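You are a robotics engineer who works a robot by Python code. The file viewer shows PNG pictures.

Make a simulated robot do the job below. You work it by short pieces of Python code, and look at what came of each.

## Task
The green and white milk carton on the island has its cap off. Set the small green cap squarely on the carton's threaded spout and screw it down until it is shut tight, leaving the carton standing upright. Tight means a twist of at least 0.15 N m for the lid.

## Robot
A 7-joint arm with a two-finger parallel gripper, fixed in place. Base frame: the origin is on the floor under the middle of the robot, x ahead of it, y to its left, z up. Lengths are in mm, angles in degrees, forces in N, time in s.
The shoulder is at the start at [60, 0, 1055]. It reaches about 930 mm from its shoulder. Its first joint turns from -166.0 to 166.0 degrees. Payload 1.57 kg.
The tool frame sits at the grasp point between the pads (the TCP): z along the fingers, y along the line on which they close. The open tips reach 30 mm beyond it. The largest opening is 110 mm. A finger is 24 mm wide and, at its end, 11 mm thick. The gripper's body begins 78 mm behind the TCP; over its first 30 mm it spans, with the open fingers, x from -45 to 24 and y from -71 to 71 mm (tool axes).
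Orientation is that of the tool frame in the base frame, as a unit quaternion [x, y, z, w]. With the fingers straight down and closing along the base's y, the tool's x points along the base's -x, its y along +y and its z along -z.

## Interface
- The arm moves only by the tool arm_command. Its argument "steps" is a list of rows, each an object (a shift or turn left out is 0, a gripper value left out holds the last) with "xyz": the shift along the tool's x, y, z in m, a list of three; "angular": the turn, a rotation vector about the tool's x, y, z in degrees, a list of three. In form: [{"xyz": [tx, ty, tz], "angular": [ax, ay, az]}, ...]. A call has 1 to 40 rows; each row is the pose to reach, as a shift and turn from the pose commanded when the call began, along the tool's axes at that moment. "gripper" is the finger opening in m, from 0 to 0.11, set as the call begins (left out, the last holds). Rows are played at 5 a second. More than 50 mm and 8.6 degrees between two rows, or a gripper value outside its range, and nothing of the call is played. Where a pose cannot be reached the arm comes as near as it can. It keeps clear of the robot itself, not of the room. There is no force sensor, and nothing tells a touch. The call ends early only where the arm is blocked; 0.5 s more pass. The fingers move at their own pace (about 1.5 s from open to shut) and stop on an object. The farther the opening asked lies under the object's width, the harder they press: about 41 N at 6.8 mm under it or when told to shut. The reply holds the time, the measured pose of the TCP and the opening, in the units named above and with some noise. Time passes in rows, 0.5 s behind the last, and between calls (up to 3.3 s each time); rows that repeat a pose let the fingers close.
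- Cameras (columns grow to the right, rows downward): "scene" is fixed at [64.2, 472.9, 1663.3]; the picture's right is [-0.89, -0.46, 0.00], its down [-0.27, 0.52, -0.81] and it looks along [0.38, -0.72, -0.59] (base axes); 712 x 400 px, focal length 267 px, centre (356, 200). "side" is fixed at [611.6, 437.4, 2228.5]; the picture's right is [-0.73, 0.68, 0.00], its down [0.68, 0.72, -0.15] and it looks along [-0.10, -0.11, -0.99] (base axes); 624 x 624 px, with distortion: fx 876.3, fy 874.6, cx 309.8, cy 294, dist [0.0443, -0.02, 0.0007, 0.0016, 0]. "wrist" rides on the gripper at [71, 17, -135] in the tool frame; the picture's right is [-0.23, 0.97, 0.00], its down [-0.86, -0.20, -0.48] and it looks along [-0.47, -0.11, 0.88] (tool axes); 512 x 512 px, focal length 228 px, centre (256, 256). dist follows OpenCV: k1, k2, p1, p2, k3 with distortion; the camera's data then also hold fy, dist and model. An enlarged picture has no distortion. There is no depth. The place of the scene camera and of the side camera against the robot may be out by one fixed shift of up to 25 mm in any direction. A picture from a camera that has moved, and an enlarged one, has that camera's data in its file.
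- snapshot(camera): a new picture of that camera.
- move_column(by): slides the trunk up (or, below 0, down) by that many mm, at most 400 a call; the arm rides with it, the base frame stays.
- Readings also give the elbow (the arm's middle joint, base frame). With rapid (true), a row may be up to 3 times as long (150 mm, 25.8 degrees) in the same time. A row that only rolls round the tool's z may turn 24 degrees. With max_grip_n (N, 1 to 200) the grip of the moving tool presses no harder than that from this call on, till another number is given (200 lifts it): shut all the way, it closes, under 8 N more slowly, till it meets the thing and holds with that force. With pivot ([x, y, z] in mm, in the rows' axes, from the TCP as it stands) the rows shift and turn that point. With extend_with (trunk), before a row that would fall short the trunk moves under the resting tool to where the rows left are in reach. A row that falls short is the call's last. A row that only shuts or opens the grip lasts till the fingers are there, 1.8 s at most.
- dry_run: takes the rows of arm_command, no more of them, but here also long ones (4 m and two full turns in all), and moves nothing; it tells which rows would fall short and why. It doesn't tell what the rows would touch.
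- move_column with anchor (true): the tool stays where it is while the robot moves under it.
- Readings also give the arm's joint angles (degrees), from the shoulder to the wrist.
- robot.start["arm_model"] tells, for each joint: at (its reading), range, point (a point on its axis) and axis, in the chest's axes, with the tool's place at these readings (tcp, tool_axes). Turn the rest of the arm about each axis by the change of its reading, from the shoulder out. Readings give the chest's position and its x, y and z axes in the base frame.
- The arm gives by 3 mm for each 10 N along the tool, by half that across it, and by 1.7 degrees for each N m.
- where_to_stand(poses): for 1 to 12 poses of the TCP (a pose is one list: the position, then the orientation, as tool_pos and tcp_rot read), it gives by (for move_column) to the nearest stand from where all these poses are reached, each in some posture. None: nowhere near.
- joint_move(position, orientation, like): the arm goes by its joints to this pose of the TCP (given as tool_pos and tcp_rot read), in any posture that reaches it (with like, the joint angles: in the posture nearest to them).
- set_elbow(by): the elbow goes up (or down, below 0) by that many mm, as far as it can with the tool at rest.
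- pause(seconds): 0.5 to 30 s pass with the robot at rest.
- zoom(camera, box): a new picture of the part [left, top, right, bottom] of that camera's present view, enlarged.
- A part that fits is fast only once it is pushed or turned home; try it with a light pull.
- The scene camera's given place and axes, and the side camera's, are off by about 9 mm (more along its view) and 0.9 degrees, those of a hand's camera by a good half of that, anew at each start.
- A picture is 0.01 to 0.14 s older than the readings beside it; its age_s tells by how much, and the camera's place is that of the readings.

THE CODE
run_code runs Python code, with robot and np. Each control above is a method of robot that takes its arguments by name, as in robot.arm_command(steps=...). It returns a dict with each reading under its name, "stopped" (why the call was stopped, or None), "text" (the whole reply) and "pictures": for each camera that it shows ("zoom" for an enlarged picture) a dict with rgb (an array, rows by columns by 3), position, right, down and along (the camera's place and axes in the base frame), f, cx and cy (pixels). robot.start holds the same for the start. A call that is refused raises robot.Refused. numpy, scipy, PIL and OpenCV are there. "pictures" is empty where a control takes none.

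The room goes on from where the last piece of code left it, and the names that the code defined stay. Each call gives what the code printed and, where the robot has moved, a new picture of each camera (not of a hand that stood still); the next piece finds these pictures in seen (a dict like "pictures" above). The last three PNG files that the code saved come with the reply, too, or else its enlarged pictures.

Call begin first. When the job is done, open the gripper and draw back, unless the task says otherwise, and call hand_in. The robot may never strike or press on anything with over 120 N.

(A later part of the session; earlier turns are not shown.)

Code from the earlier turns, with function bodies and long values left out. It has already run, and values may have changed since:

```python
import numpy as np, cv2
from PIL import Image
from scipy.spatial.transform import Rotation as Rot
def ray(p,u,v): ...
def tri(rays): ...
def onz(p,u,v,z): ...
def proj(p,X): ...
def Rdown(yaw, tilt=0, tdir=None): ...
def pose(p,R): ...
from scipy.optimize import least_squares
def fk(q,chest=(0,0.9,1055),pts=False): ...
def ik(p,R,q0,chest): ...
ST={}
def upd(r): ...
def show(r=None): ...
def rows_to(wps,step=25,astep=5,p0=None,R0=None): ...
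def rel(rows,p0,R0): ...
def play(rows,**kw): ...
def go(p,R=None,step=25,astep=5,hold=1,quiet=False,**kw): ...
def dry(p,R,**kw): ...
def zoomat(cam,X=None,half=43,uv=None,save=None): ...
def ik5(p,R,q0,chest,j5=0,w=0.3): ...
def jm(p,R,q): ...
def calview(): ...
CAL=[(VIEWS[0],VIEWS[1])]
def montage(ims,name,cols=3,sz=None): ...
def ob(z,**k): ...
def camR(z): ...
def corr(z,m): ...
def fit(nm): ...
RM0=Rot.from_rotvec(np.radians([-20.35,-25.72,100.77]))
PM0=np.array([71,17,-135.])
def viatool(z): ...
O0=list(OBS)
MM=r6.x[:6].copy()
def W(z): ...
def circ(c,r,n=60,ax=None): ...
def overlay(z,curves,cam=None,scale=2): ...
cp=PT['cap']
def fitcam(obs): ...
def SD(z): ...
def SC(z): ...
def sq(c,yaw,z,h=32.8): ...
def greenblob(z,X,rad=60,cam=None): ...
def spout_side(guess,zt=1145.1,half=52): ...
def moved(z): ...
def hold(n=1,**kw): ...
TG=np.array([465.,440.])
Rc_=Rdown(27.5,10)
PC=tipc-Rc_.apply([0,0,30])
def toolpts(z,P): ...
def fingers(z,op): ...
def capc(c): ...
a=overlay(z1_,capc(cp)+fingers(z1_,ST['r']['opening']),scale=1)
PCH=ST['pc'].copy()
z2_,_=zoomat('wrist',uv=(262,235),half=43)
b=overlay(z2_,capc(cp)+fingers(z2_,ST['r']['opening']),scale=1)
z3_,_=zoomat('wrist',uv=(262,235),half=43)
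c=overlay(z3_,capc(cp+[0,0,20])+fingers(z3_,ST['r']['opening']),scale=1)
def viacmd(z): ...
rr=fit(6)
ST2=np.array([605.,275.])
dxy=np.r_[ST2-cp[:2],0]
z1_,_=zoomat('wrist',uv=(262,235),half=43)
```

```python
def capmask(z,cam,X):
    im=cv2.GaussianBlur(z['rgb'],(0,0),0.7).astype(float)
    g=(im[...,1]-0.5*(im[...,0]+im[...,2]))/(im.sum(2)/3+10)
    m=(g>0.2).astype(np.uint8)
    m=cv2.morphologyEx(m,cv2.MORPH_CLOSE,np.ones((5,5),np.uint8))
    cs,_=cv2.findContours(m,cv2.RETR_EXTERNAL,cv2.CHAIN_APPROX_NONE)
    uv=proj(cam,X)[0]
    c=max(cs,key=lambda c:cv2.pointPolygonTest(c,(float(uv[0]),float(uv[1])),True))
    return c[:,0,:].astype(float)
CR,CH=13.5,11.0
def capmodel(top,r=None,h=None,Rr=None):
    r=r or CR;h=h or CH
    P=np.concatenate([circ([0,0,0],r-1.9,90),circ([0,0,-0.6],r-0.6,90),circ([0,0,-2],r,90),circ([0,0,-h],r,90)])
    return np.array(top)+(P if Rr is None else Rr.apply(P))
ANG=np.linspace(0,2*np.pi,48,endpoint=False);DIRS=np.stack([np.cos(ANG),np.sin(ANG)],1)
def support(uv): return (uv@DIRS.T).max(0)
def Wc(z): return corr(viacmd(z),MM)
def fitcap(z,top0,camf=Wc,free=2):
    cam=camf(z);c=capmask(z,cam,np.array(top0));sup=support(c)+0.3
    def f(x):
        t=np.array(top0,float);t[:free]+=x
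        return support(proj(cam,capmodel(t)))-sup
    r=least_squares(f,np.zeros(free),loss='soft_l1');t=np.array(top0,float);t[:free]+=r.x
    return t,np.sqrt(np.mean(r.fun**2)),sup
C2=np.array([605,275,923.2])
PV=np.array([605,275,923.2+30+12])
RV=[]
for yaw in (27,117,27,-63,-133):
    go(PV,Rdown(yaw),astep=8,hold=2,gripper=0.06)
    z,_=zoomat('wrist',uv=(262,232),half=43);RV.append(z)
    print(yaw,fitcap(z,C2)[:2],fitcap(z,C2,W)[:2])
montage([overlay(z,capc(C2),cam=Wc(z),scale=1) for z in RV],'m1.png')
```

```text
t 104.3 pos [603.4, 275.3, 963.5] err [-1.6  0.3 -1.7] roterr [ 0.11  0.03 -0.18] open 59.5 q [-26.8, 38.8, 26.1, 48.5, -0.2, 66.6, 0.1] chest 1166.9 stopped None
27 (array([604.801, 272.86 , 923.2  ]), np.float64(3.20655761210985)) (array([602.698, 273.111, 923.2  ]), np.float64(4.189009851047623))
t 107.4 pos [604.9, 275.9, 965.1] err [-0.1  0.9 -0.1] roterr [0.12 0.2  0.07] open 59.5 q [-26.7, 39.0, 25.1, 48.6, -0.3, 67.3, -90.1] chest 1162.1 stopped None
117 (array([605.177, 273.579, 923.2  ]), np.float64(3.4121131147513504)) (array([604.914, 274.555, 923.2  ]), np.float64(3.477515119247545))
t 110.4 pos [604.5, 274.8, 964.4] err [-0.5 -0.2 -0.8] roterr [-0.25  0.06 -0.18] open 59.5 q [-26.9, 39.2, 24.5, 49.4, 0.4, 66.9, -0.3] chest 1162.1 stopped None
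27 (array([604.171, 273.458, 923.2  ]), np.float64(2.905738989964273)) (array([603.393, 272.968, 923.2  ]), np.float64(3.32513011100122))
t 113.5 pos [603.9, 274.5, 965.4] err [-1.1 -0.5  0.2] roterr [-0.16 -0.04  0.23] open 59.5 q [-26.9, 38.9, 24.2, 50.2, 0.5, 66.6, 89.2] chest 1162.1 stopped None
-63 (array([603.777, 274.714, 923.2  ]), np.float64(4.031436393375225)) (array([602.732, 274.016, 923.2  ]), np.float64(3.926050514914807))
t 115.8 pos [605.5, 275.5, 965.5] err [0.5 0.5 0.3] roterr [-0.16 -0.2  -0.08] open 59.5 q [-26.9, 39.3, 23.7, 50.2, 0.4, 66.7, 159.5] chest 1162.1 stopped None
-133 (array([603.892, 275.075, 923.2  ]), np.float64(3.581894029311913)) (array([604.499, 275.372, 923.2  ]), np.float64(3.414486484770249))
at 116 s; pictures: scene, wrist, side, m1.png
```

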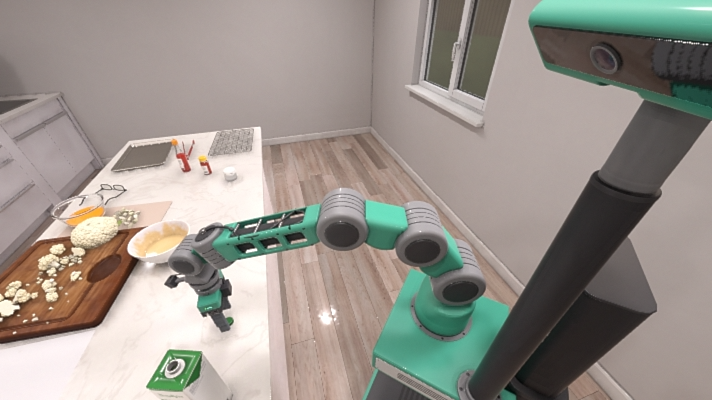

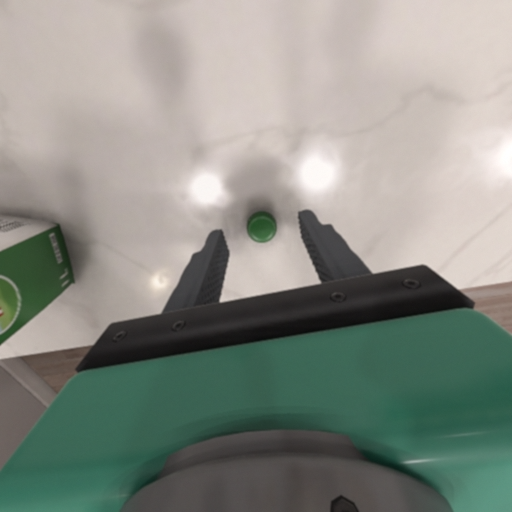

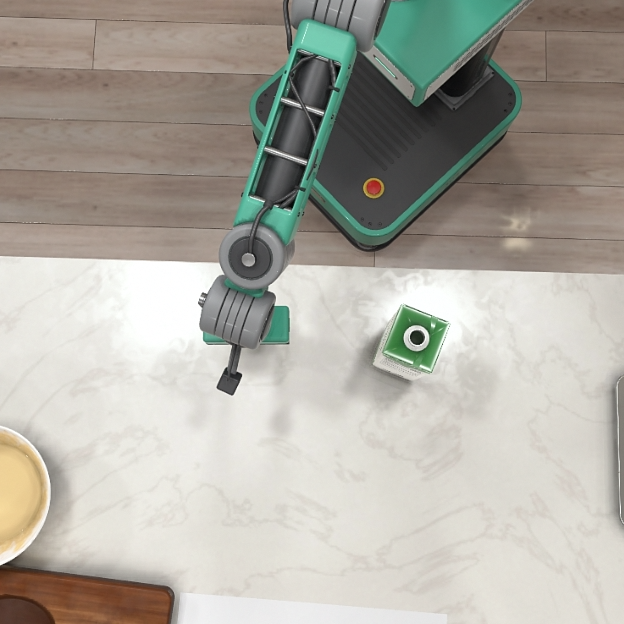

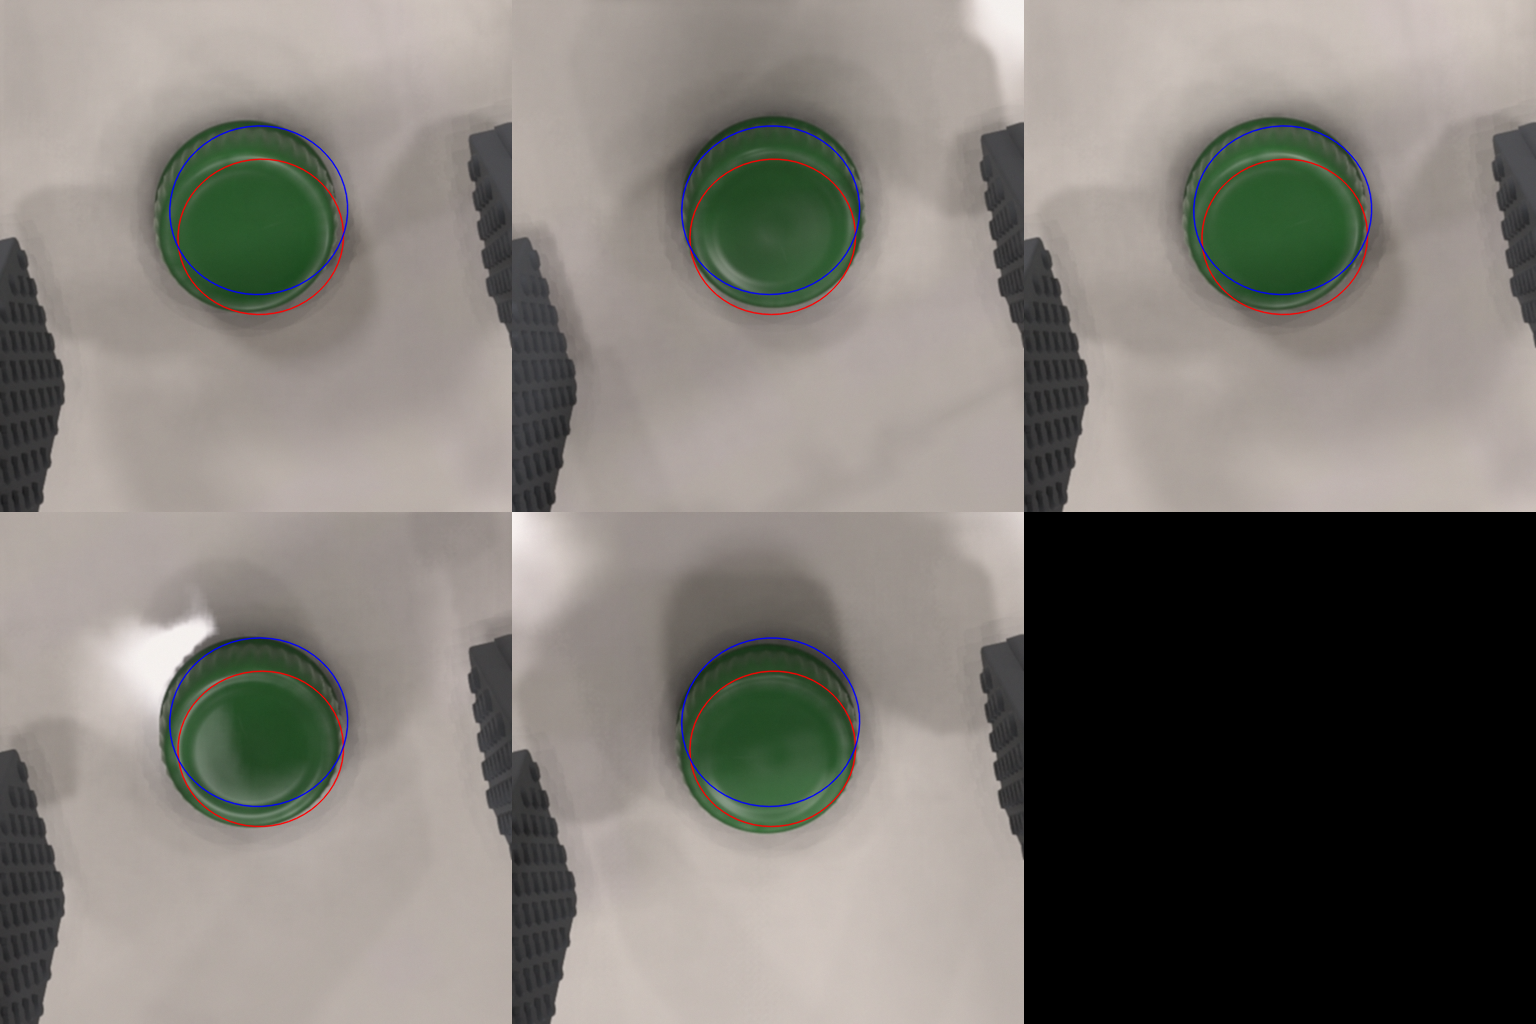

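```python
def capmask(z,cam,X,th=0.07):
    im=cv2.GaussianBlur(z['rgb'],(0,0),0.7).astype(float)
    g=(im[...,1]-0.5*(im[...,0]+im[...,2]))/(im.sum(2)/3+10)
    m=(g>th).astype(np.uint8)
    m=cv2.morphologyEx(m,cv2.MORPH_CLOSE,np.ones((5,5),np.uint8))
    cs,_=cv2.findContours(m,cv2.RETR_EXTERNAL,cv2.CHAIN_APPROX_NONE)
    uv=proj(cam,X)[0]
    c=max(cs,key=lambda c:cv2.pointPolygonTest(c,(float(uv[0]),float(uv[1])),True))
    return c[:,0,:].astype(float)
sups=[support(capmask(z,Wc(z),C2)) for z in RV]
def shiftcam(cam,z,d):
    c=dict(cam);c['position']=cam['position']+z['Rc'].apply([d[0],d[1],0]);return c
def f(x):
    return np.concatenate([support(proj(shiftcam(Wc(z),z,x[2:4]),capmodel([x[0],x[1],923.2],x[4],x[5])))-su for z,su in zip(RV[1:],sups[1:])])
r=least_squares(f,[604.3,274.1,0,0,13.5,11]);print(r.x,np.sqrt(np.mean(r.fun**2)))
CR,CH=r.x[4:6];DT=r.x[2:4];C2=np.array([r.x[0],r.x[1],923.2])
def Wc(z): return shiftcam(corr(viacmd(z),MM),z,DT)
for z in RV: print(fitcap(z,C2)[:2])
ims=[]
for z in RV[1:4]:
    im=overlay(z,[capmodel(C2)[:90],capmodel(C2)[180:270],capmodel(C2)[270:]],cam=Wc(z),scale=2)[180:700,260:780];ims.append(im)
montage(ims,'m1.png')
```

```text
[604.336 274.237  -0.851   0.518  13.199  10.969] 1.8362492645232318
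(array([604.602, 272.811, 923.2  ]), np.float64(0.9583040181139645))
(array([605.209, 273.361, 923.2  ]), np.float64(0.9743884309706091))
(array([603.993, 273.409, 923.2  ]), np.float64(1.164054358817711))
(array([603.679, 275.008, 923.2  ]), np.float64(0.8036245714171485))
(array([604.091, 275.246, 923.2  ]), np.float64(0.8536022441485522))
at 116 s; pictures: m1.png
```

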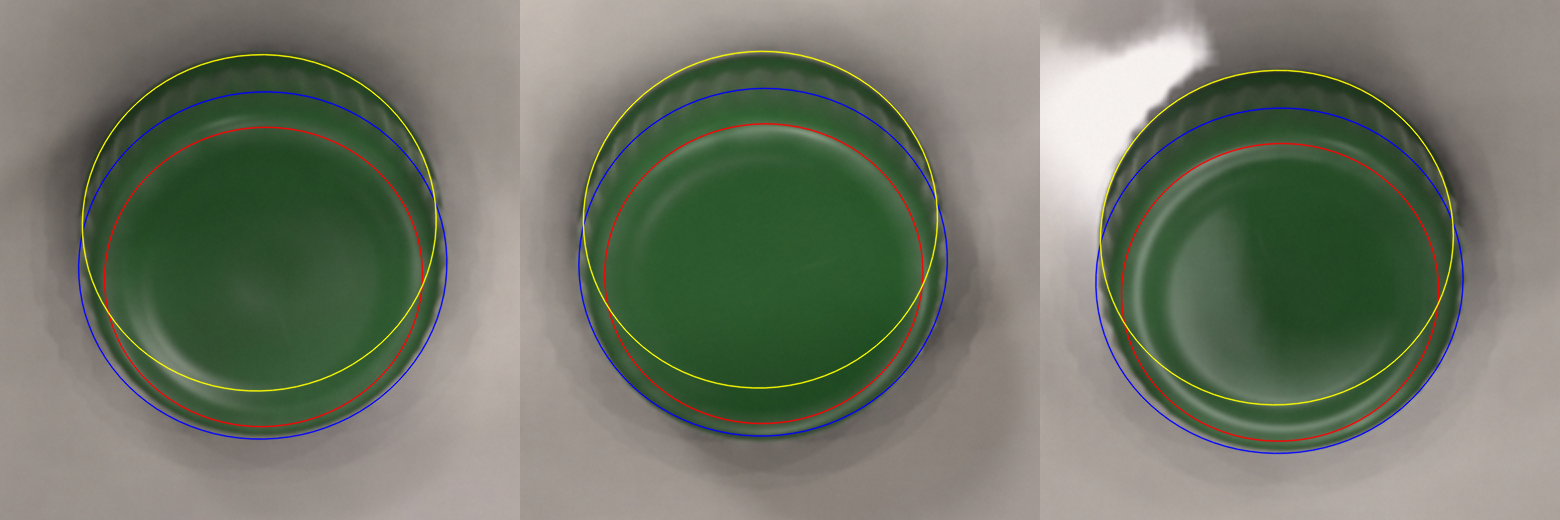

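```python
for z in RV: print(fitcap(z,C2,Wc)[:2])
Rp=Rdown(27)
go(np.r_[C2[:2],PV[2]],Rdown(-53),astep=8,hold=0,quiet=True)
go(np.r_[C2[:2],PV[2]],Rp,astep=8,gripper=0.044)
PP=np.r_[C2[:2],912.3+30+4]
go(PP,step=4,hold=2)
z,_=zoomat('wrist',uv=(262,232),half=43);t,e,_=fitcap(z,C2,Wc);print(t,e,t-ST['pc'])
print('free z',fitcap(z,C2,Wc,3)[:2])
z2_,_=zoomat('scene',uv=(226,318),half=33)
Image.fromarray(overlay(z2_,capc(C2)+fingers(z2_,ST['r']['opening']),cam=SC(z2_))).save('m2.png')
```

```text
(array([605.125, 273.659, 923.2  ]), np.float64(0.9583040097683606))
(array([604.361, 273.884, 923.2  ]), np.float64(0.9743884398755337))
(array([604.516, 274.257, 923.2  ]), np.float64(1.164054347308151))
(array([604.527, 274.485, 923.2  ]), np.float64(0.8036245756822866))
(array([603.89 , 274.271, 923.2  ]), np.float64(0.8536022410550989))
t 120.7 pos [603.9, 274.5, 964.9] err [-0.4  0.3 -0.3] roterr [ 0.25 -0.06  0.18] open 44.5 q [-26.7, 39.3, 22.8, 51.5, -0.4, 66.1, -0.2] chest 1162.1 stopped None
t 122.2 pos [603.1, 274.8, 946.8] err [-1.2  0.6  0.5] roterr [ 0.28 -0.17  0.07] open 44.5 q [-26.7, 40.5, 23.5, 51.5, -0.3, 64.3, -0.1] chest 1162.1 stopped None
[604.221 273.978 923.2  ] 1.0483212223275613 [ -0.115  -0.259 -23.1  ]
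free z (array([604.117, 273.945, 923.479]), np.float64(1.0514101149170256))
at 122 s; pictures: scene, wrist, side, m2.png
```

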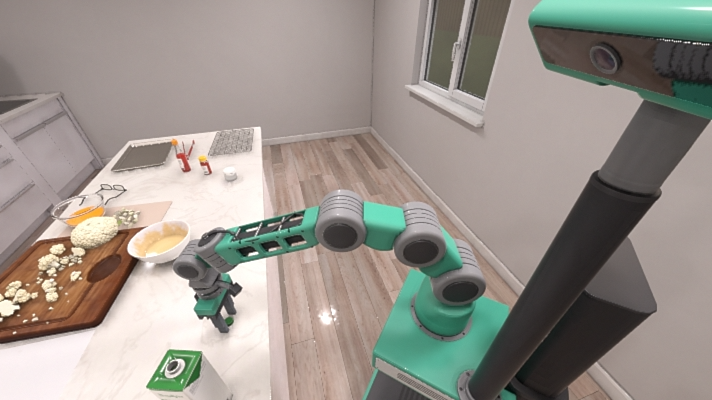

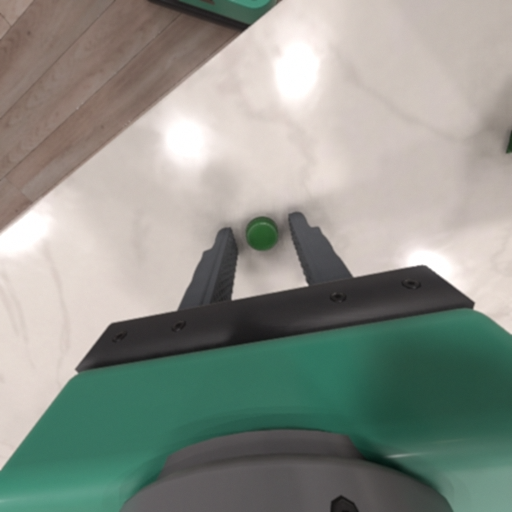

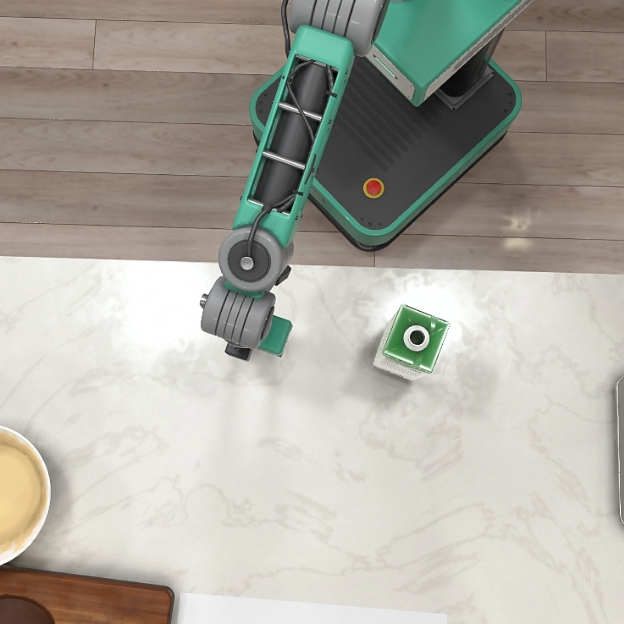

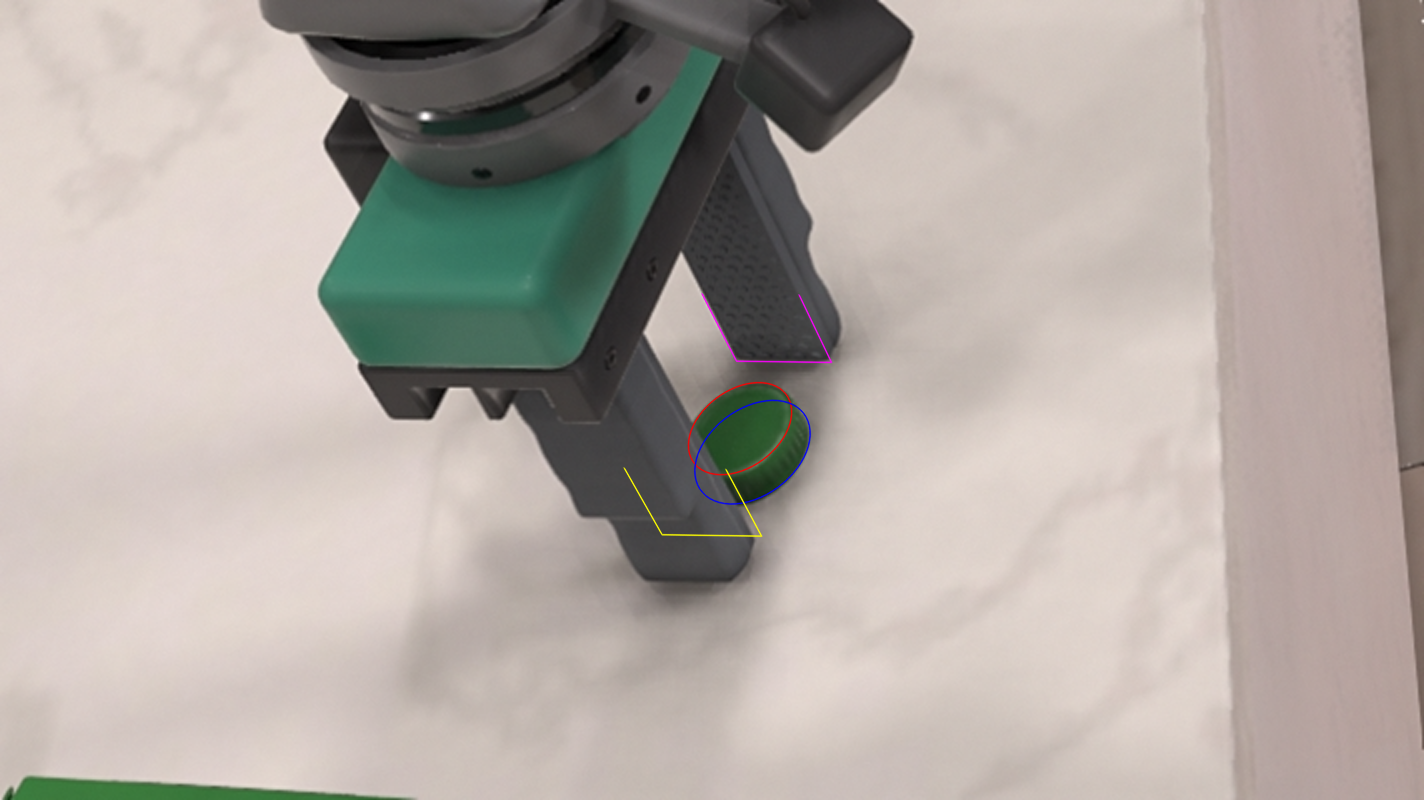

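```python
go(np.r_[604.2,274.0,PP[2]-1.7],step=1,hold=1)
hold(8,gripper=0.0,max_grip_n=30)
PPH=ST['pc'].copy()
z,_=zoomat('wrist',uv=(262,232),half=43);t,e,_=fitcap(z,C2,Wc);print(t,e,ST['Rc'].inv().apply(t-ST['pc']));za=z
go(PPH+[0,0,30],step=6)
z,_=zoomat('wrist',uv=(262,232),half=43);t,e,_=fitcap(z,C2+[0,0,30],Wc);CT=ST['Rc'].inv().apply(t-ST['pc']);print(t,e,CT)
CAPREF=z
montage([za['rgb'],z['rgb']],'m1.png',cols=2)
```

```text
t 123.0 pos [604.1, 273.5, 944.4] err [-0.1 -0.5 -0.2] roterr [ 0.28 -0.17  0.07] open 44.5 q [-26.7, 40.7, 23.6, 51.4, -0.3, 64.1, -0.1] chest 1162.1 stopped None
t 126.1 pos [604.5, 274.3, 946.0] err [0.3 0.3 1.4] roterr [ 0.28 -0.17  0.07] open 26.1 q [-26.6, 40.5, 23.6, 51.6, -0.3, 64.1, -0.2] chest 1162.1 stopped None
[604.686 274.111 923.2  ] 1.1041850021721649 [-0.483 -0.122 21.4  ]
t 127.5 pos [603.5, 274.6, 973.3] err [-0.7  0.6 -1.3] roterr [ 0.28 -0.17  0.07] open 26.1 q [-26.7, 38.7, 22.4, 51.7, -0.3, 67.0, -0.1] chest 1162.1 stopped None
[604.686 274.084 953.2  ] 0.8741602322808367 [-0.471 -0.146 21.4  ]
at 128 s; pictures: scene, wrist, side, m1.png
```

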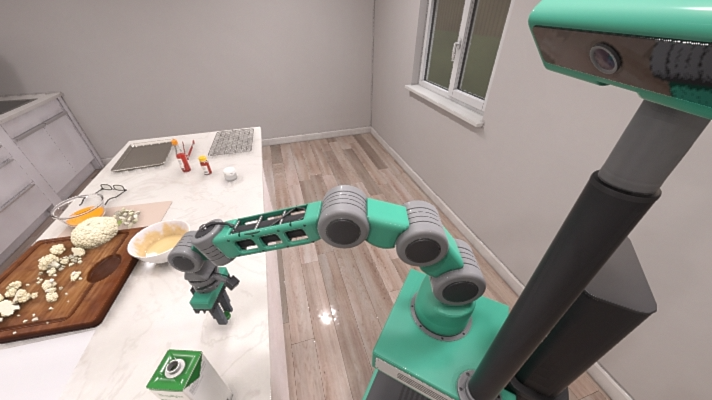

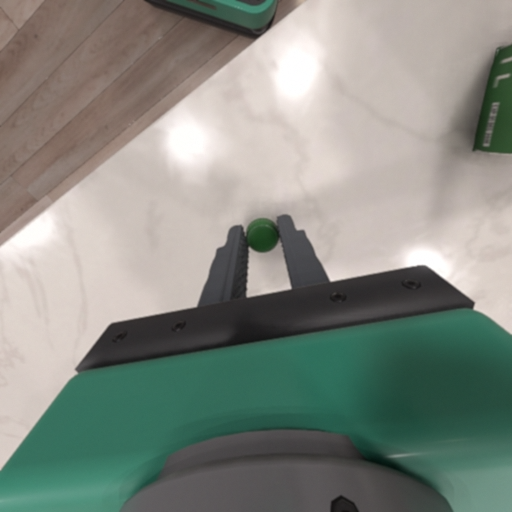

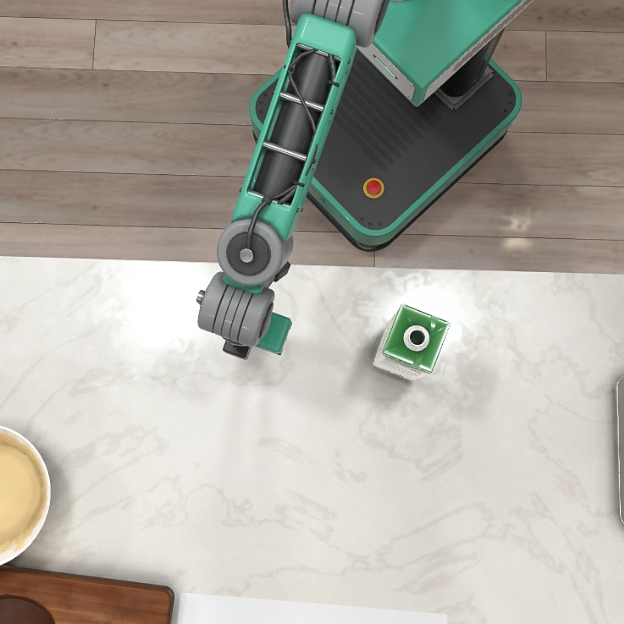

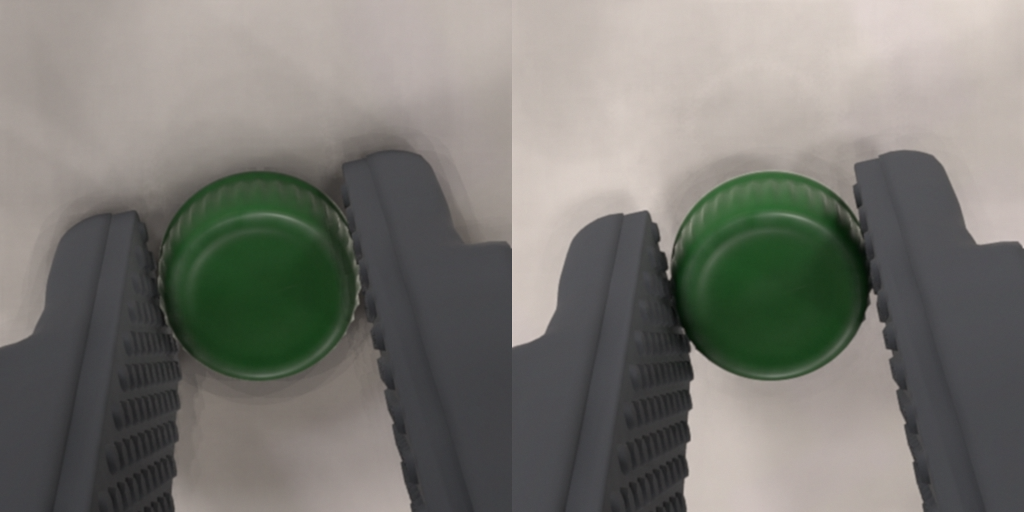

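```python
z=spout_side(TG);w=SD(z)
SP2=onz(w,314,308,1145.1);print(SP2)
go((570,262,1222),step=25)
print(dry((SP2[0],SP2[1],1222),Rdown(47)))
go((SP2[0],SP2[1],1222),Rdown(47),step=15,hold=2)
zz,_=zoomat('wrist',uv=(262,215),half=43)
Image.fromarray(overlay(zz,[circ(SP2,10.8),circ(SP2-[0,0,9.7],16.3)],cam=Wc(zz))).save('m1.png')
```

```text
[ 464.482  438.86  1145.1  ]
t 130.4 pos [568.7, 261.8, 1221.0] err [-1.3 -0.2 -1. ] roterr [ 0.14 -0.08  0.07] open 26.1 q [-27.3, 30.4, 8.8, 45.7, 1.2, 95.0, -1.0] chest 1162.1 stopped None
every row is in reach
t 133.7 pos [463.0, 438.8, 1223.0] err [-1.5 -0.1  1. ] roterr [0.11 0.05 0.03] open 26.1 q [-47.4, 41.4, 2.5, 35.8, 0.4, 100.3, 0.1] chest 1157.9 stopped None
at 134 s; pictures: scene, wrist, side, m1.png
```

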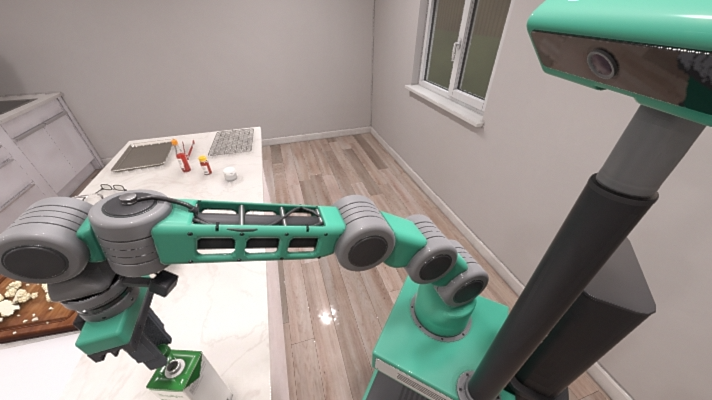

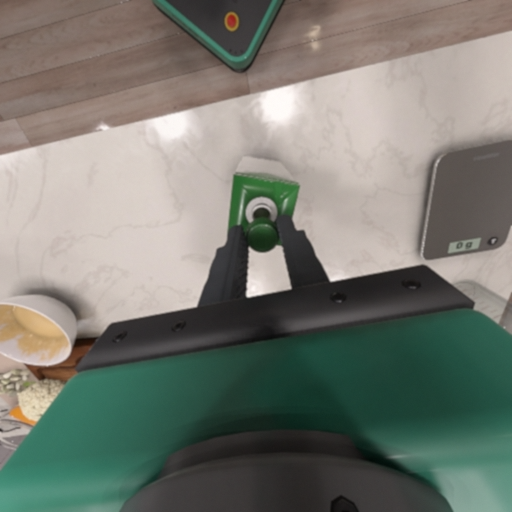

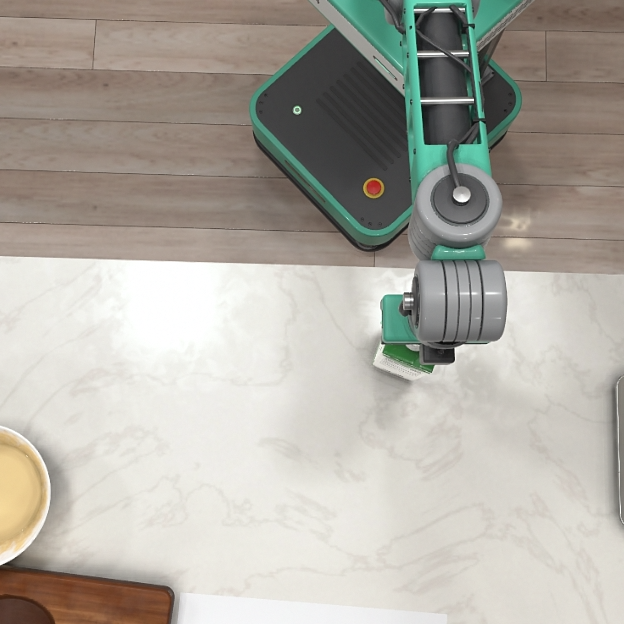

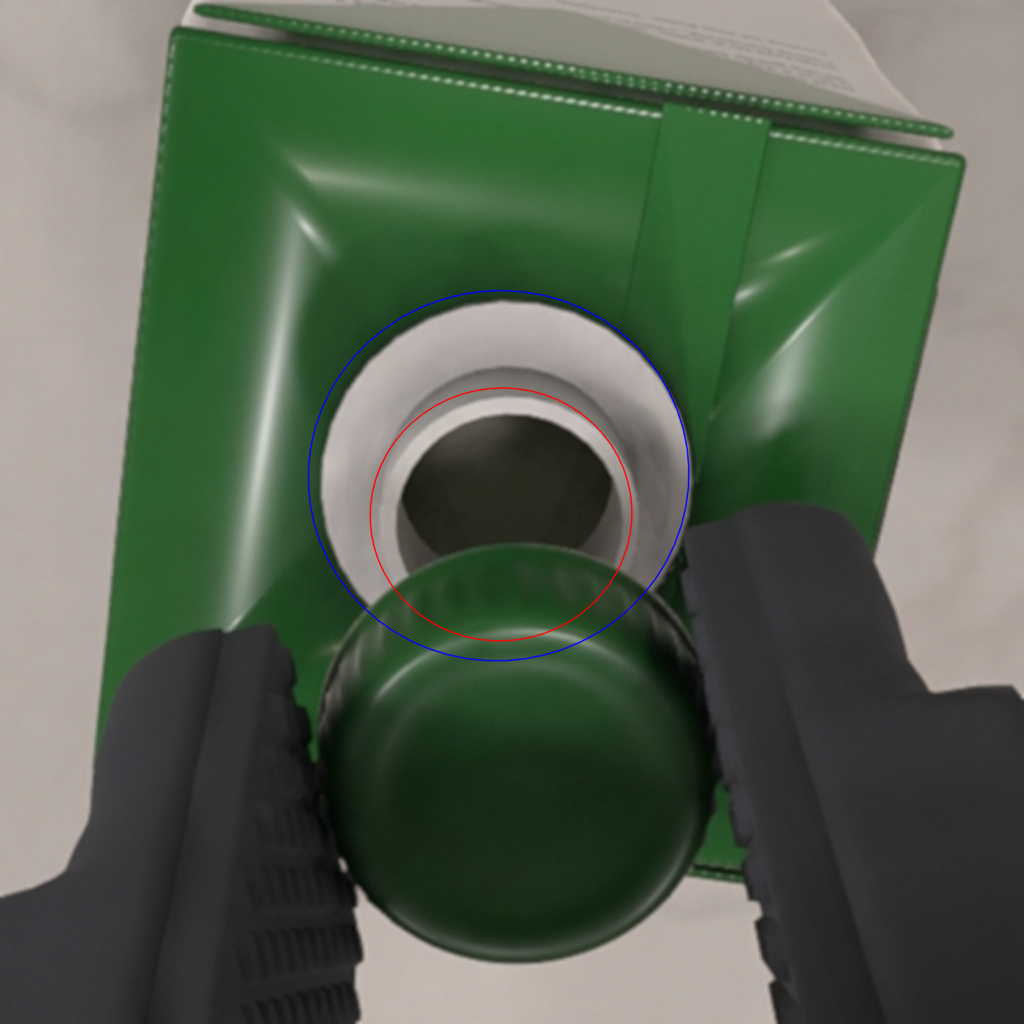

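```python
from scipy.ndimage import map_coordinates
def flange_pts(z,c,r=16.0,span=100,cam=None):
    cam=cam or Wc(z)
    im=cv2.GaussianBlur(z['rgb'],(0,0),0.6).astype(float);ch=im[...,0]
    a0=np.arctan2(*(cam['position']-c)[[1,0]])
    out=[]
    for a in a0+np.radians(np.linspace(-span,span,41)):
        rr=np.linspace(r-2.5,r+2.5,101)
        P=c+np.stack([rr*np.cos(a),rr*np.sin(a),0*rr],1);uv=proj(cam,P)
        v=map_coordinates(ch,[uv[:,1]-0.5,uv[:,0]-0.5],order=1);g=np.gradient(v)
        k=np.argmin(g)
        if g[k]<-2 and 3<k<97: out.append(uv[k])
    return np.array(out)
def circres(cam,uv,c,r):
    P=np.array([onz(cam,u,v,c[2]) for u,v in uv]);return np.linalg.norm(P[:,:2]-c[:2],axis=1)-r
def fitflange(z,c0,r=15.9,**k):
    uv=flange_pts(z,c0,**k);cam=k.get('cam') or Wc(z)
    s_=least_squares(lambda x:circres(cam,uv,np.r_[x,c0[2]],r),c0[:2],loss='soft_l1',f_scale=0.1)
    return np.r_[s_.x,c0[2]],np.sqrt(np.median(s_.fun**2)),len(uv)
FL=SP2-[0,0,9.7]
FV=[zz]
PH=ST['pc'].copy()
for yaw in (-33,-103,-33,47,127,209):
    go(PH,Rdown(yaw),astep=8,hold=2)
    z,_=zoomat('wrist',uv=(262,215),half=43);FV.append(z)
for z in FV: print(fitflange(z,FL))
UV=[flange_pts(z,FL) for z in FV]
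r=least_squares(lambda x:np.concatenate([circres(Wc(z),uv,x[:3],x[3]) for z,uv in zip(FV,UV)]),np.r_[FL,16],loss='soft_l1',f_scale=0.2);print(r.x,np.sqrt(np.mean(r.fun**2)))
FL=r.x[:3];FR=r.x[3]
montage([overlay(z,[circ(FL+[0,0,9.7],10.6),circ(FL,FR)],cam=Wc(z),scale=1) for z in FV[1:]],'m1.png')
```

```text
t 136.2 pos [463.7, 439.4, 1222.7] err [-0.8  0.5  0.7] roterr [-0.19  0.18 -0.13] open 26.1 q [-47.4, 42.1, 2.0, 35.3, -0.1, 100.8, 80.5] chest 1157.9 stopped None
t 138.5 pos [463.7, 439.4, 1222.8] err [-0.8  0.5  0.8] roterr [-0.    0.   -0.24] open 26.1 q [-47.4, 42.0, 2.0, 35.6, 0.1, 100.6, 150.3] chest 1157.9 stopped None
t 140.8 pos [463.1, 439.9, 1221.9] err [-1.4  1.  -0.1] roterr [ 0.04 -0.25 -0.24] open 26.1 q [-47.3, 41.3, 1.9, 36.7, -1.1, 99.9, 81.5] chest 1157.9 stopped None
t 143.3 pos [463.2, 439.8, 1222.1] err [-1.3  0.9  0.1] roterr [0.21 0.09 0.03] open 26.1 q [-47.4, 41.6, 1.5, 36.9, 1.1, 99.9, -0.7] chest 1157.9 stopped None
t 145.8 pos [463.5, 440.4, 1222.4] err [-1.   1.5  0.4] roterr [-0.1   0.05 -0.08] open 26.1 q [-47.3, 42.5, 1.0, 36.0, -0.6, 100.6, -79.0] chest 1157.9 stopped None
t 148.8 pos [463.5, 438.7, 1223.0] err [-1.  -0.2  1. ] roterr [-0.   -0.   -0.15] open 26.1 q [-47.4, 42.5, 0.6, 36.6, -0.1, 100.3, -161.4] chest 1157.9 stopped None
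(array([ 464.549,  439.848, 1135.4  ]), np.float64(0.03158775835087191), 41)
(array([ 464.362,  439.453, 1135.4  ]), np.float64(0.059077257759627244), 41)
(array([ 463.691,  439.042, 1135.4  ]), np.float64(0.043660218914704174), 41)
(array([ 463.949,  440.158, 1135.4  ]), np.float64(0.06616988812666413), 41)
(array([ 464.033,  440.748, 1135.4  ]), np.float64(0.030272551450263308), 41)
(array([ 463.107,  440.506, 1135.4  ]), np.float64(0.05138783292281813), 40)
(array([ 463.162,  439.321, 1135.4  ]), np.float64(0.035710916475220955), 41)
[ 463.774  439.85  1138.035   15.825] 0.3297798624711588
at 149 s; pictures: scene, wrist, side, m1.png
```

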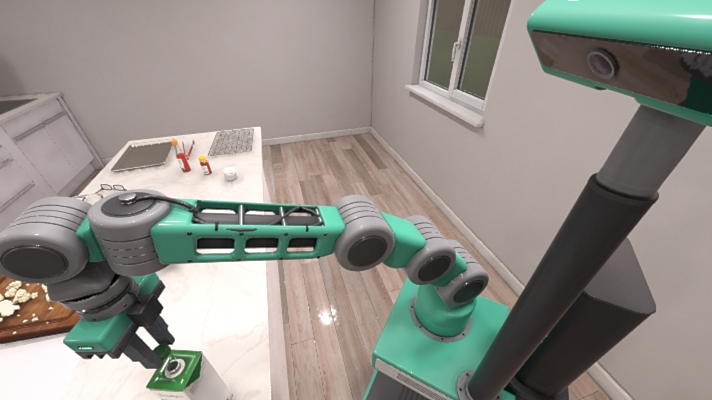

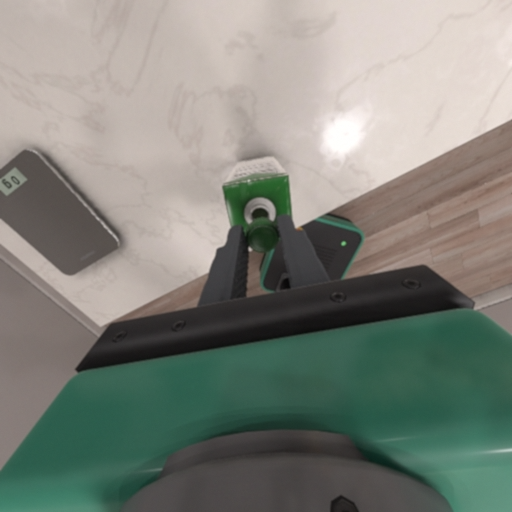

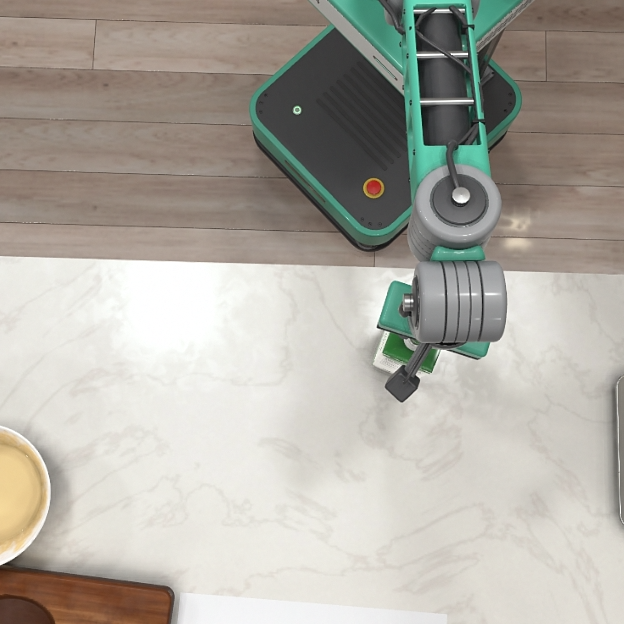

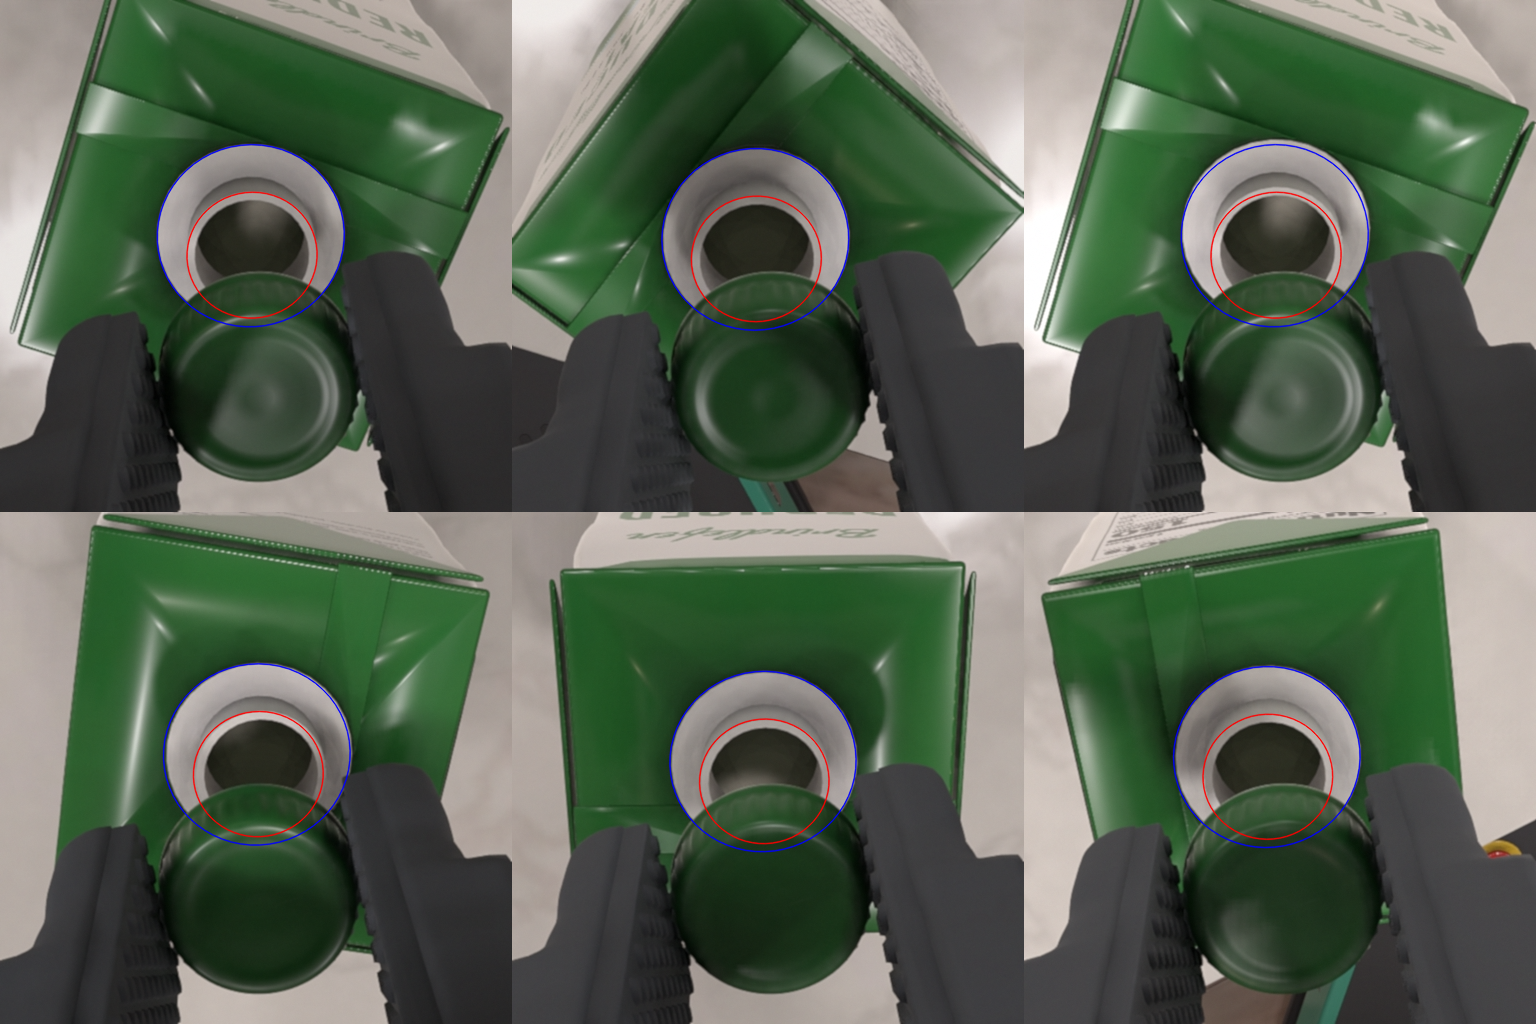

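```python
AX=FL[:2].copy()
def scr(yaw,z):
    R=Rdown(yaw);return np.r_[AX,z]-R.apply([CT[0],CT[1],0]),R
def look(tag=None):
    zw,_=zoomat('wrist',uv=(262,232),half=43)
    zs,_=zoomat('scene',uv=(176,367),half=33)
    return zw,zs
def state(zw):
    f_,e,n=fitflange(zw,FL,r=FR,span=60)
    return np.round(zw['Rc'].inv().apply(f_-zw['pc'])[:2],2),round(e,2),n
go(*scr(209,1200),step=8)
zw,zs=look();print(state(zw))
go(*scr(209,1184),step=4,hold=2)
zw,zs=look();print(state(zw))
Image.fromarray(overlay(zw,[circ(FL,FR)],cam=Wc(zw))).save('m1.png')
Image.fromarray(cv2.resize(zs['rgb'],None,fx=2,fy=2,interpolation=cv2.INTER_CUBIC)).save('m2.png')
```

```text
t 149.7 pos [464.3, 440.4, 1198.3] err [ 0.   0.4 -1.7] roterr [-0.14  0.08 -0.15] open 26.1 q [-47.4, 39.4, 3.5, 41.3, -0.2, 95.8, -161.3] chest 1157.9 stopped None
(array([-0.37, -0.57]), np.float64(0.05), 41)
t 150.9 pos [464.6, 440.2, 1184.6] err [0.3 0.2 0.6] roterr [-0.   -0.   -0.15] open 26.1 q [-47.4, 37.9, 5.2, 43.9, -0.2, 93.0, -161.2] chest 1157.9 stopped None
(array([-0.53,  0.08]), np.float64(0.07), 41)
at 151 s; pictures: scene, wrist, side, m1.png, m2.png
```

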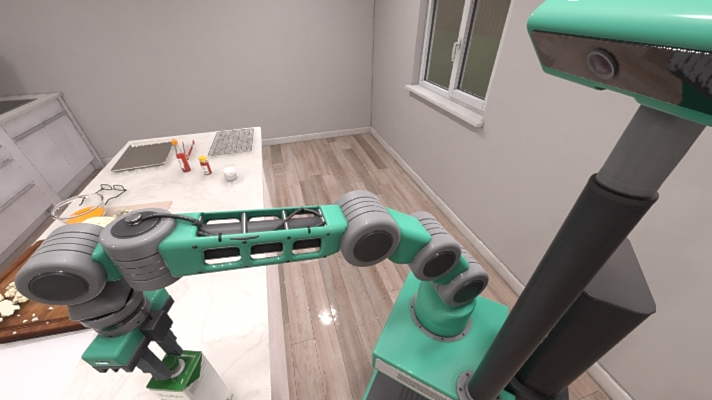

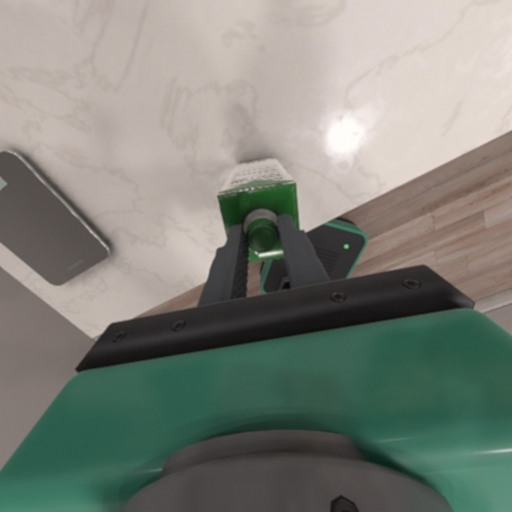

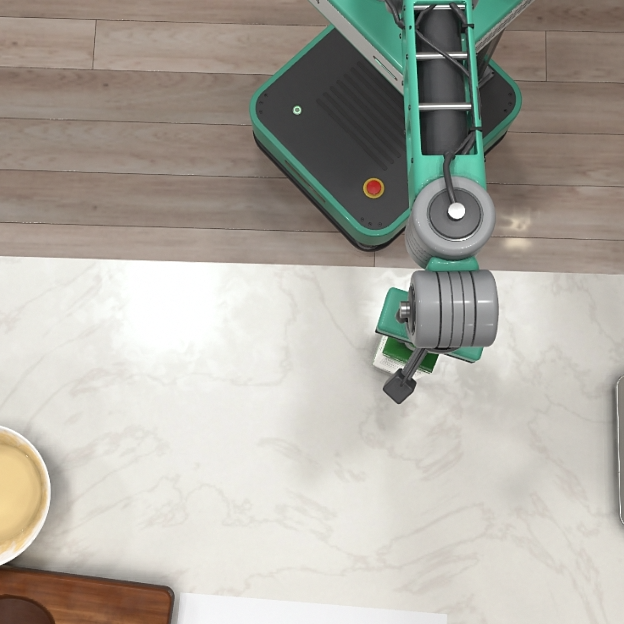

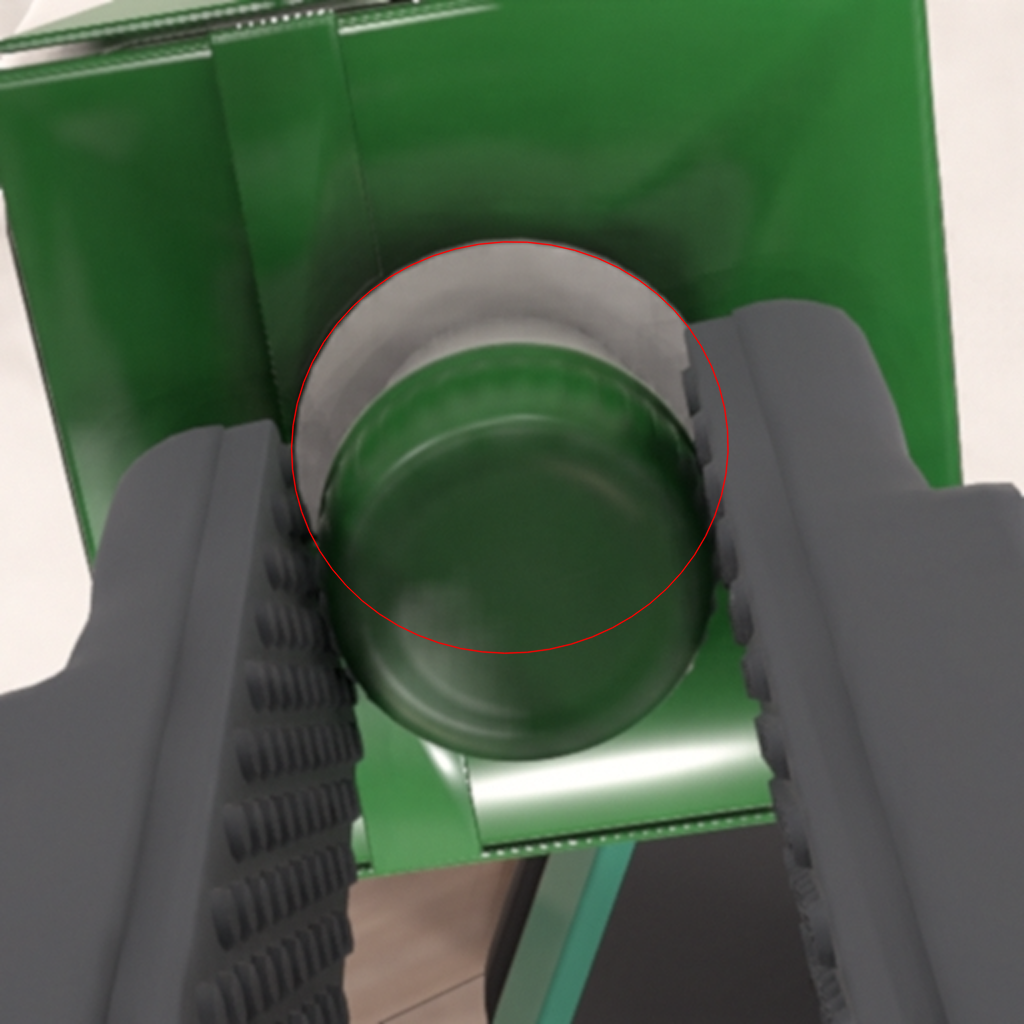

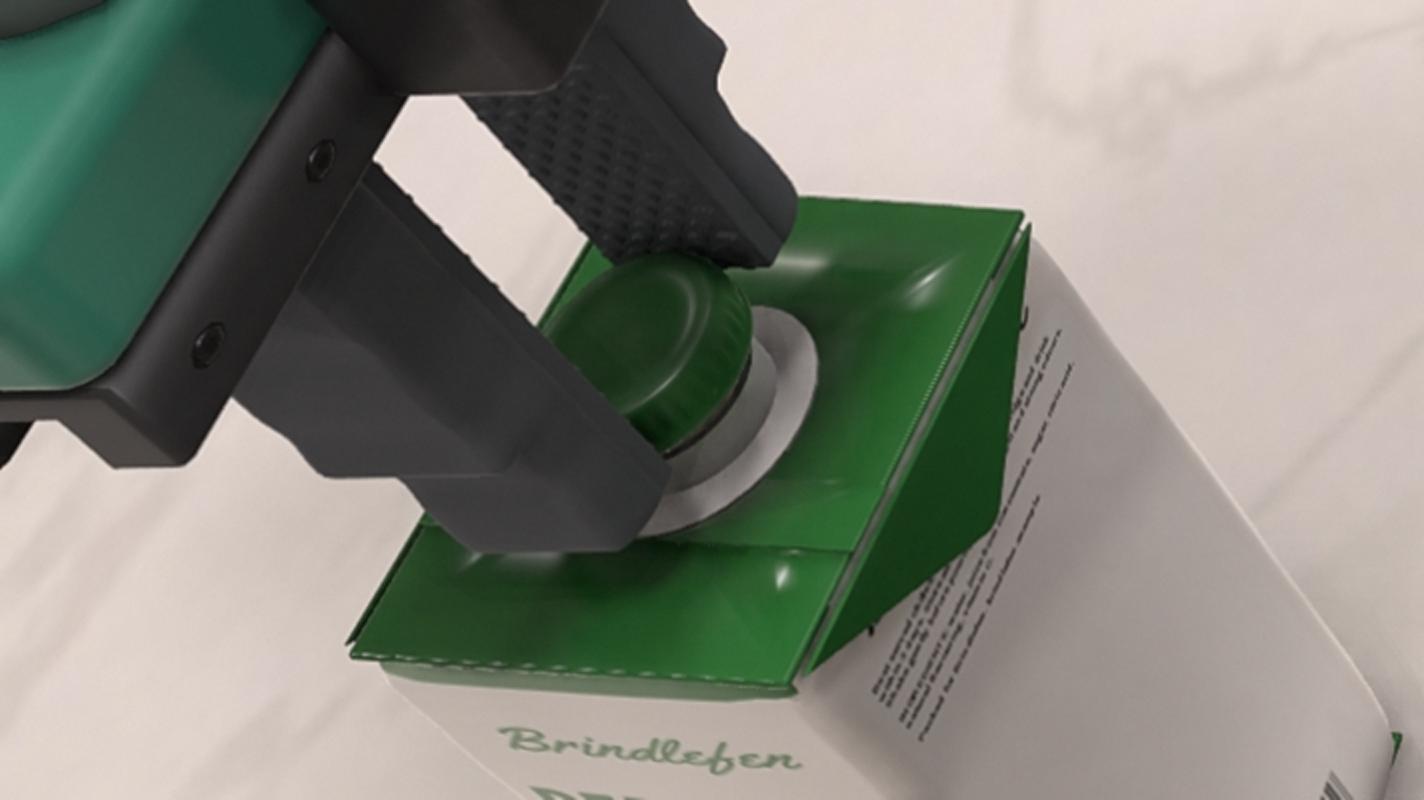

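```python
def capin(zw):
    t0=zw['pc']+zw['Rc'].apply(CT)
    cam=Wc(zw);im=cv2.GaussianBlur(zw['rgb'],(0,0),0.6).astype(float)
    g=(im[...,1]-0.5*(im[...,0]+im[...,2]))/(im.sum(2)/3+10)
    # edge of the cap's lower rim on the camera's side
    c=t0-[0,0,CH];a0=np.arctan2(*(cam['position']-c)[[1,0]]);o=[]
    for a in a0+np.radians(np.linspace(-30,30,13)):
        rr=np.linspace(CR-2,CR+2,81);P=c+np.stack([rr*np.cos(a),rr*np.sin(a),0*rr],1);uv=proj(cam,P)
        v=map_coordinates(im[...,0],[uv[:,1]-0.5,uv[:,0]-0.5],order=1);o.append(rr[np.argmax(np.gradient(v))]-CR)
    return round(float(np.median(o)),2)
def gapz(zw):
    # height of the flange under the TCP, taking the flange as centred under the cap
    cam=Wc(zw);uv=flange_pts(zw,np.r_[AX,FL[2]],span=60);c=zw['pc']+zw['Rc'].apply(CT)
    s_=least_squares(lambda x:circres(cam,uv,np.r_[c[:2]+zw['Rc'].apply([0,x[1],0])[:2],x[0]],FR),[FL[2],0],loss='soft_l1',f_scale=0.1)
    return round(zw['pc'][2]-s_.x[0],2),round(s_.x[1],2)
print(gapz(zw),capin(zw))
LOG=[]
for zc in (1181,1178.5,1176.5,1175,1173.5):
    r=go(*scr(209,zc),step=1,hold=1,quiet=True)
    zw,zs=look();LOG.append((zw,zs));gz=gapz(zw)
    print(zc,r['tool_pos'],'gap',gz,'cmd gap',round(zc-FL[2],2),'cap',capin(zw))
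    if gz[0]-(zc-FL[2])>1.6:break
montage([b['rgb'][60:360,200:500] for a,b in LOG],'m1.png')
```

```text
(np.float64(45.79), np.float64(0.23)) -0.25
1181 [463.7, 440.1, 1181.6] gap (np.float64(43.61), np.float64(0.2)) cmd gap 42.97 cap -0.25
1178.5 [463.8, 439.8, 1178.7] gap (np.float64(43.67), np.float64(-0.21)) cmd gap 40.47 cap -0.25
at 153 s; pictures: scene, wrist, side, m1.png
```

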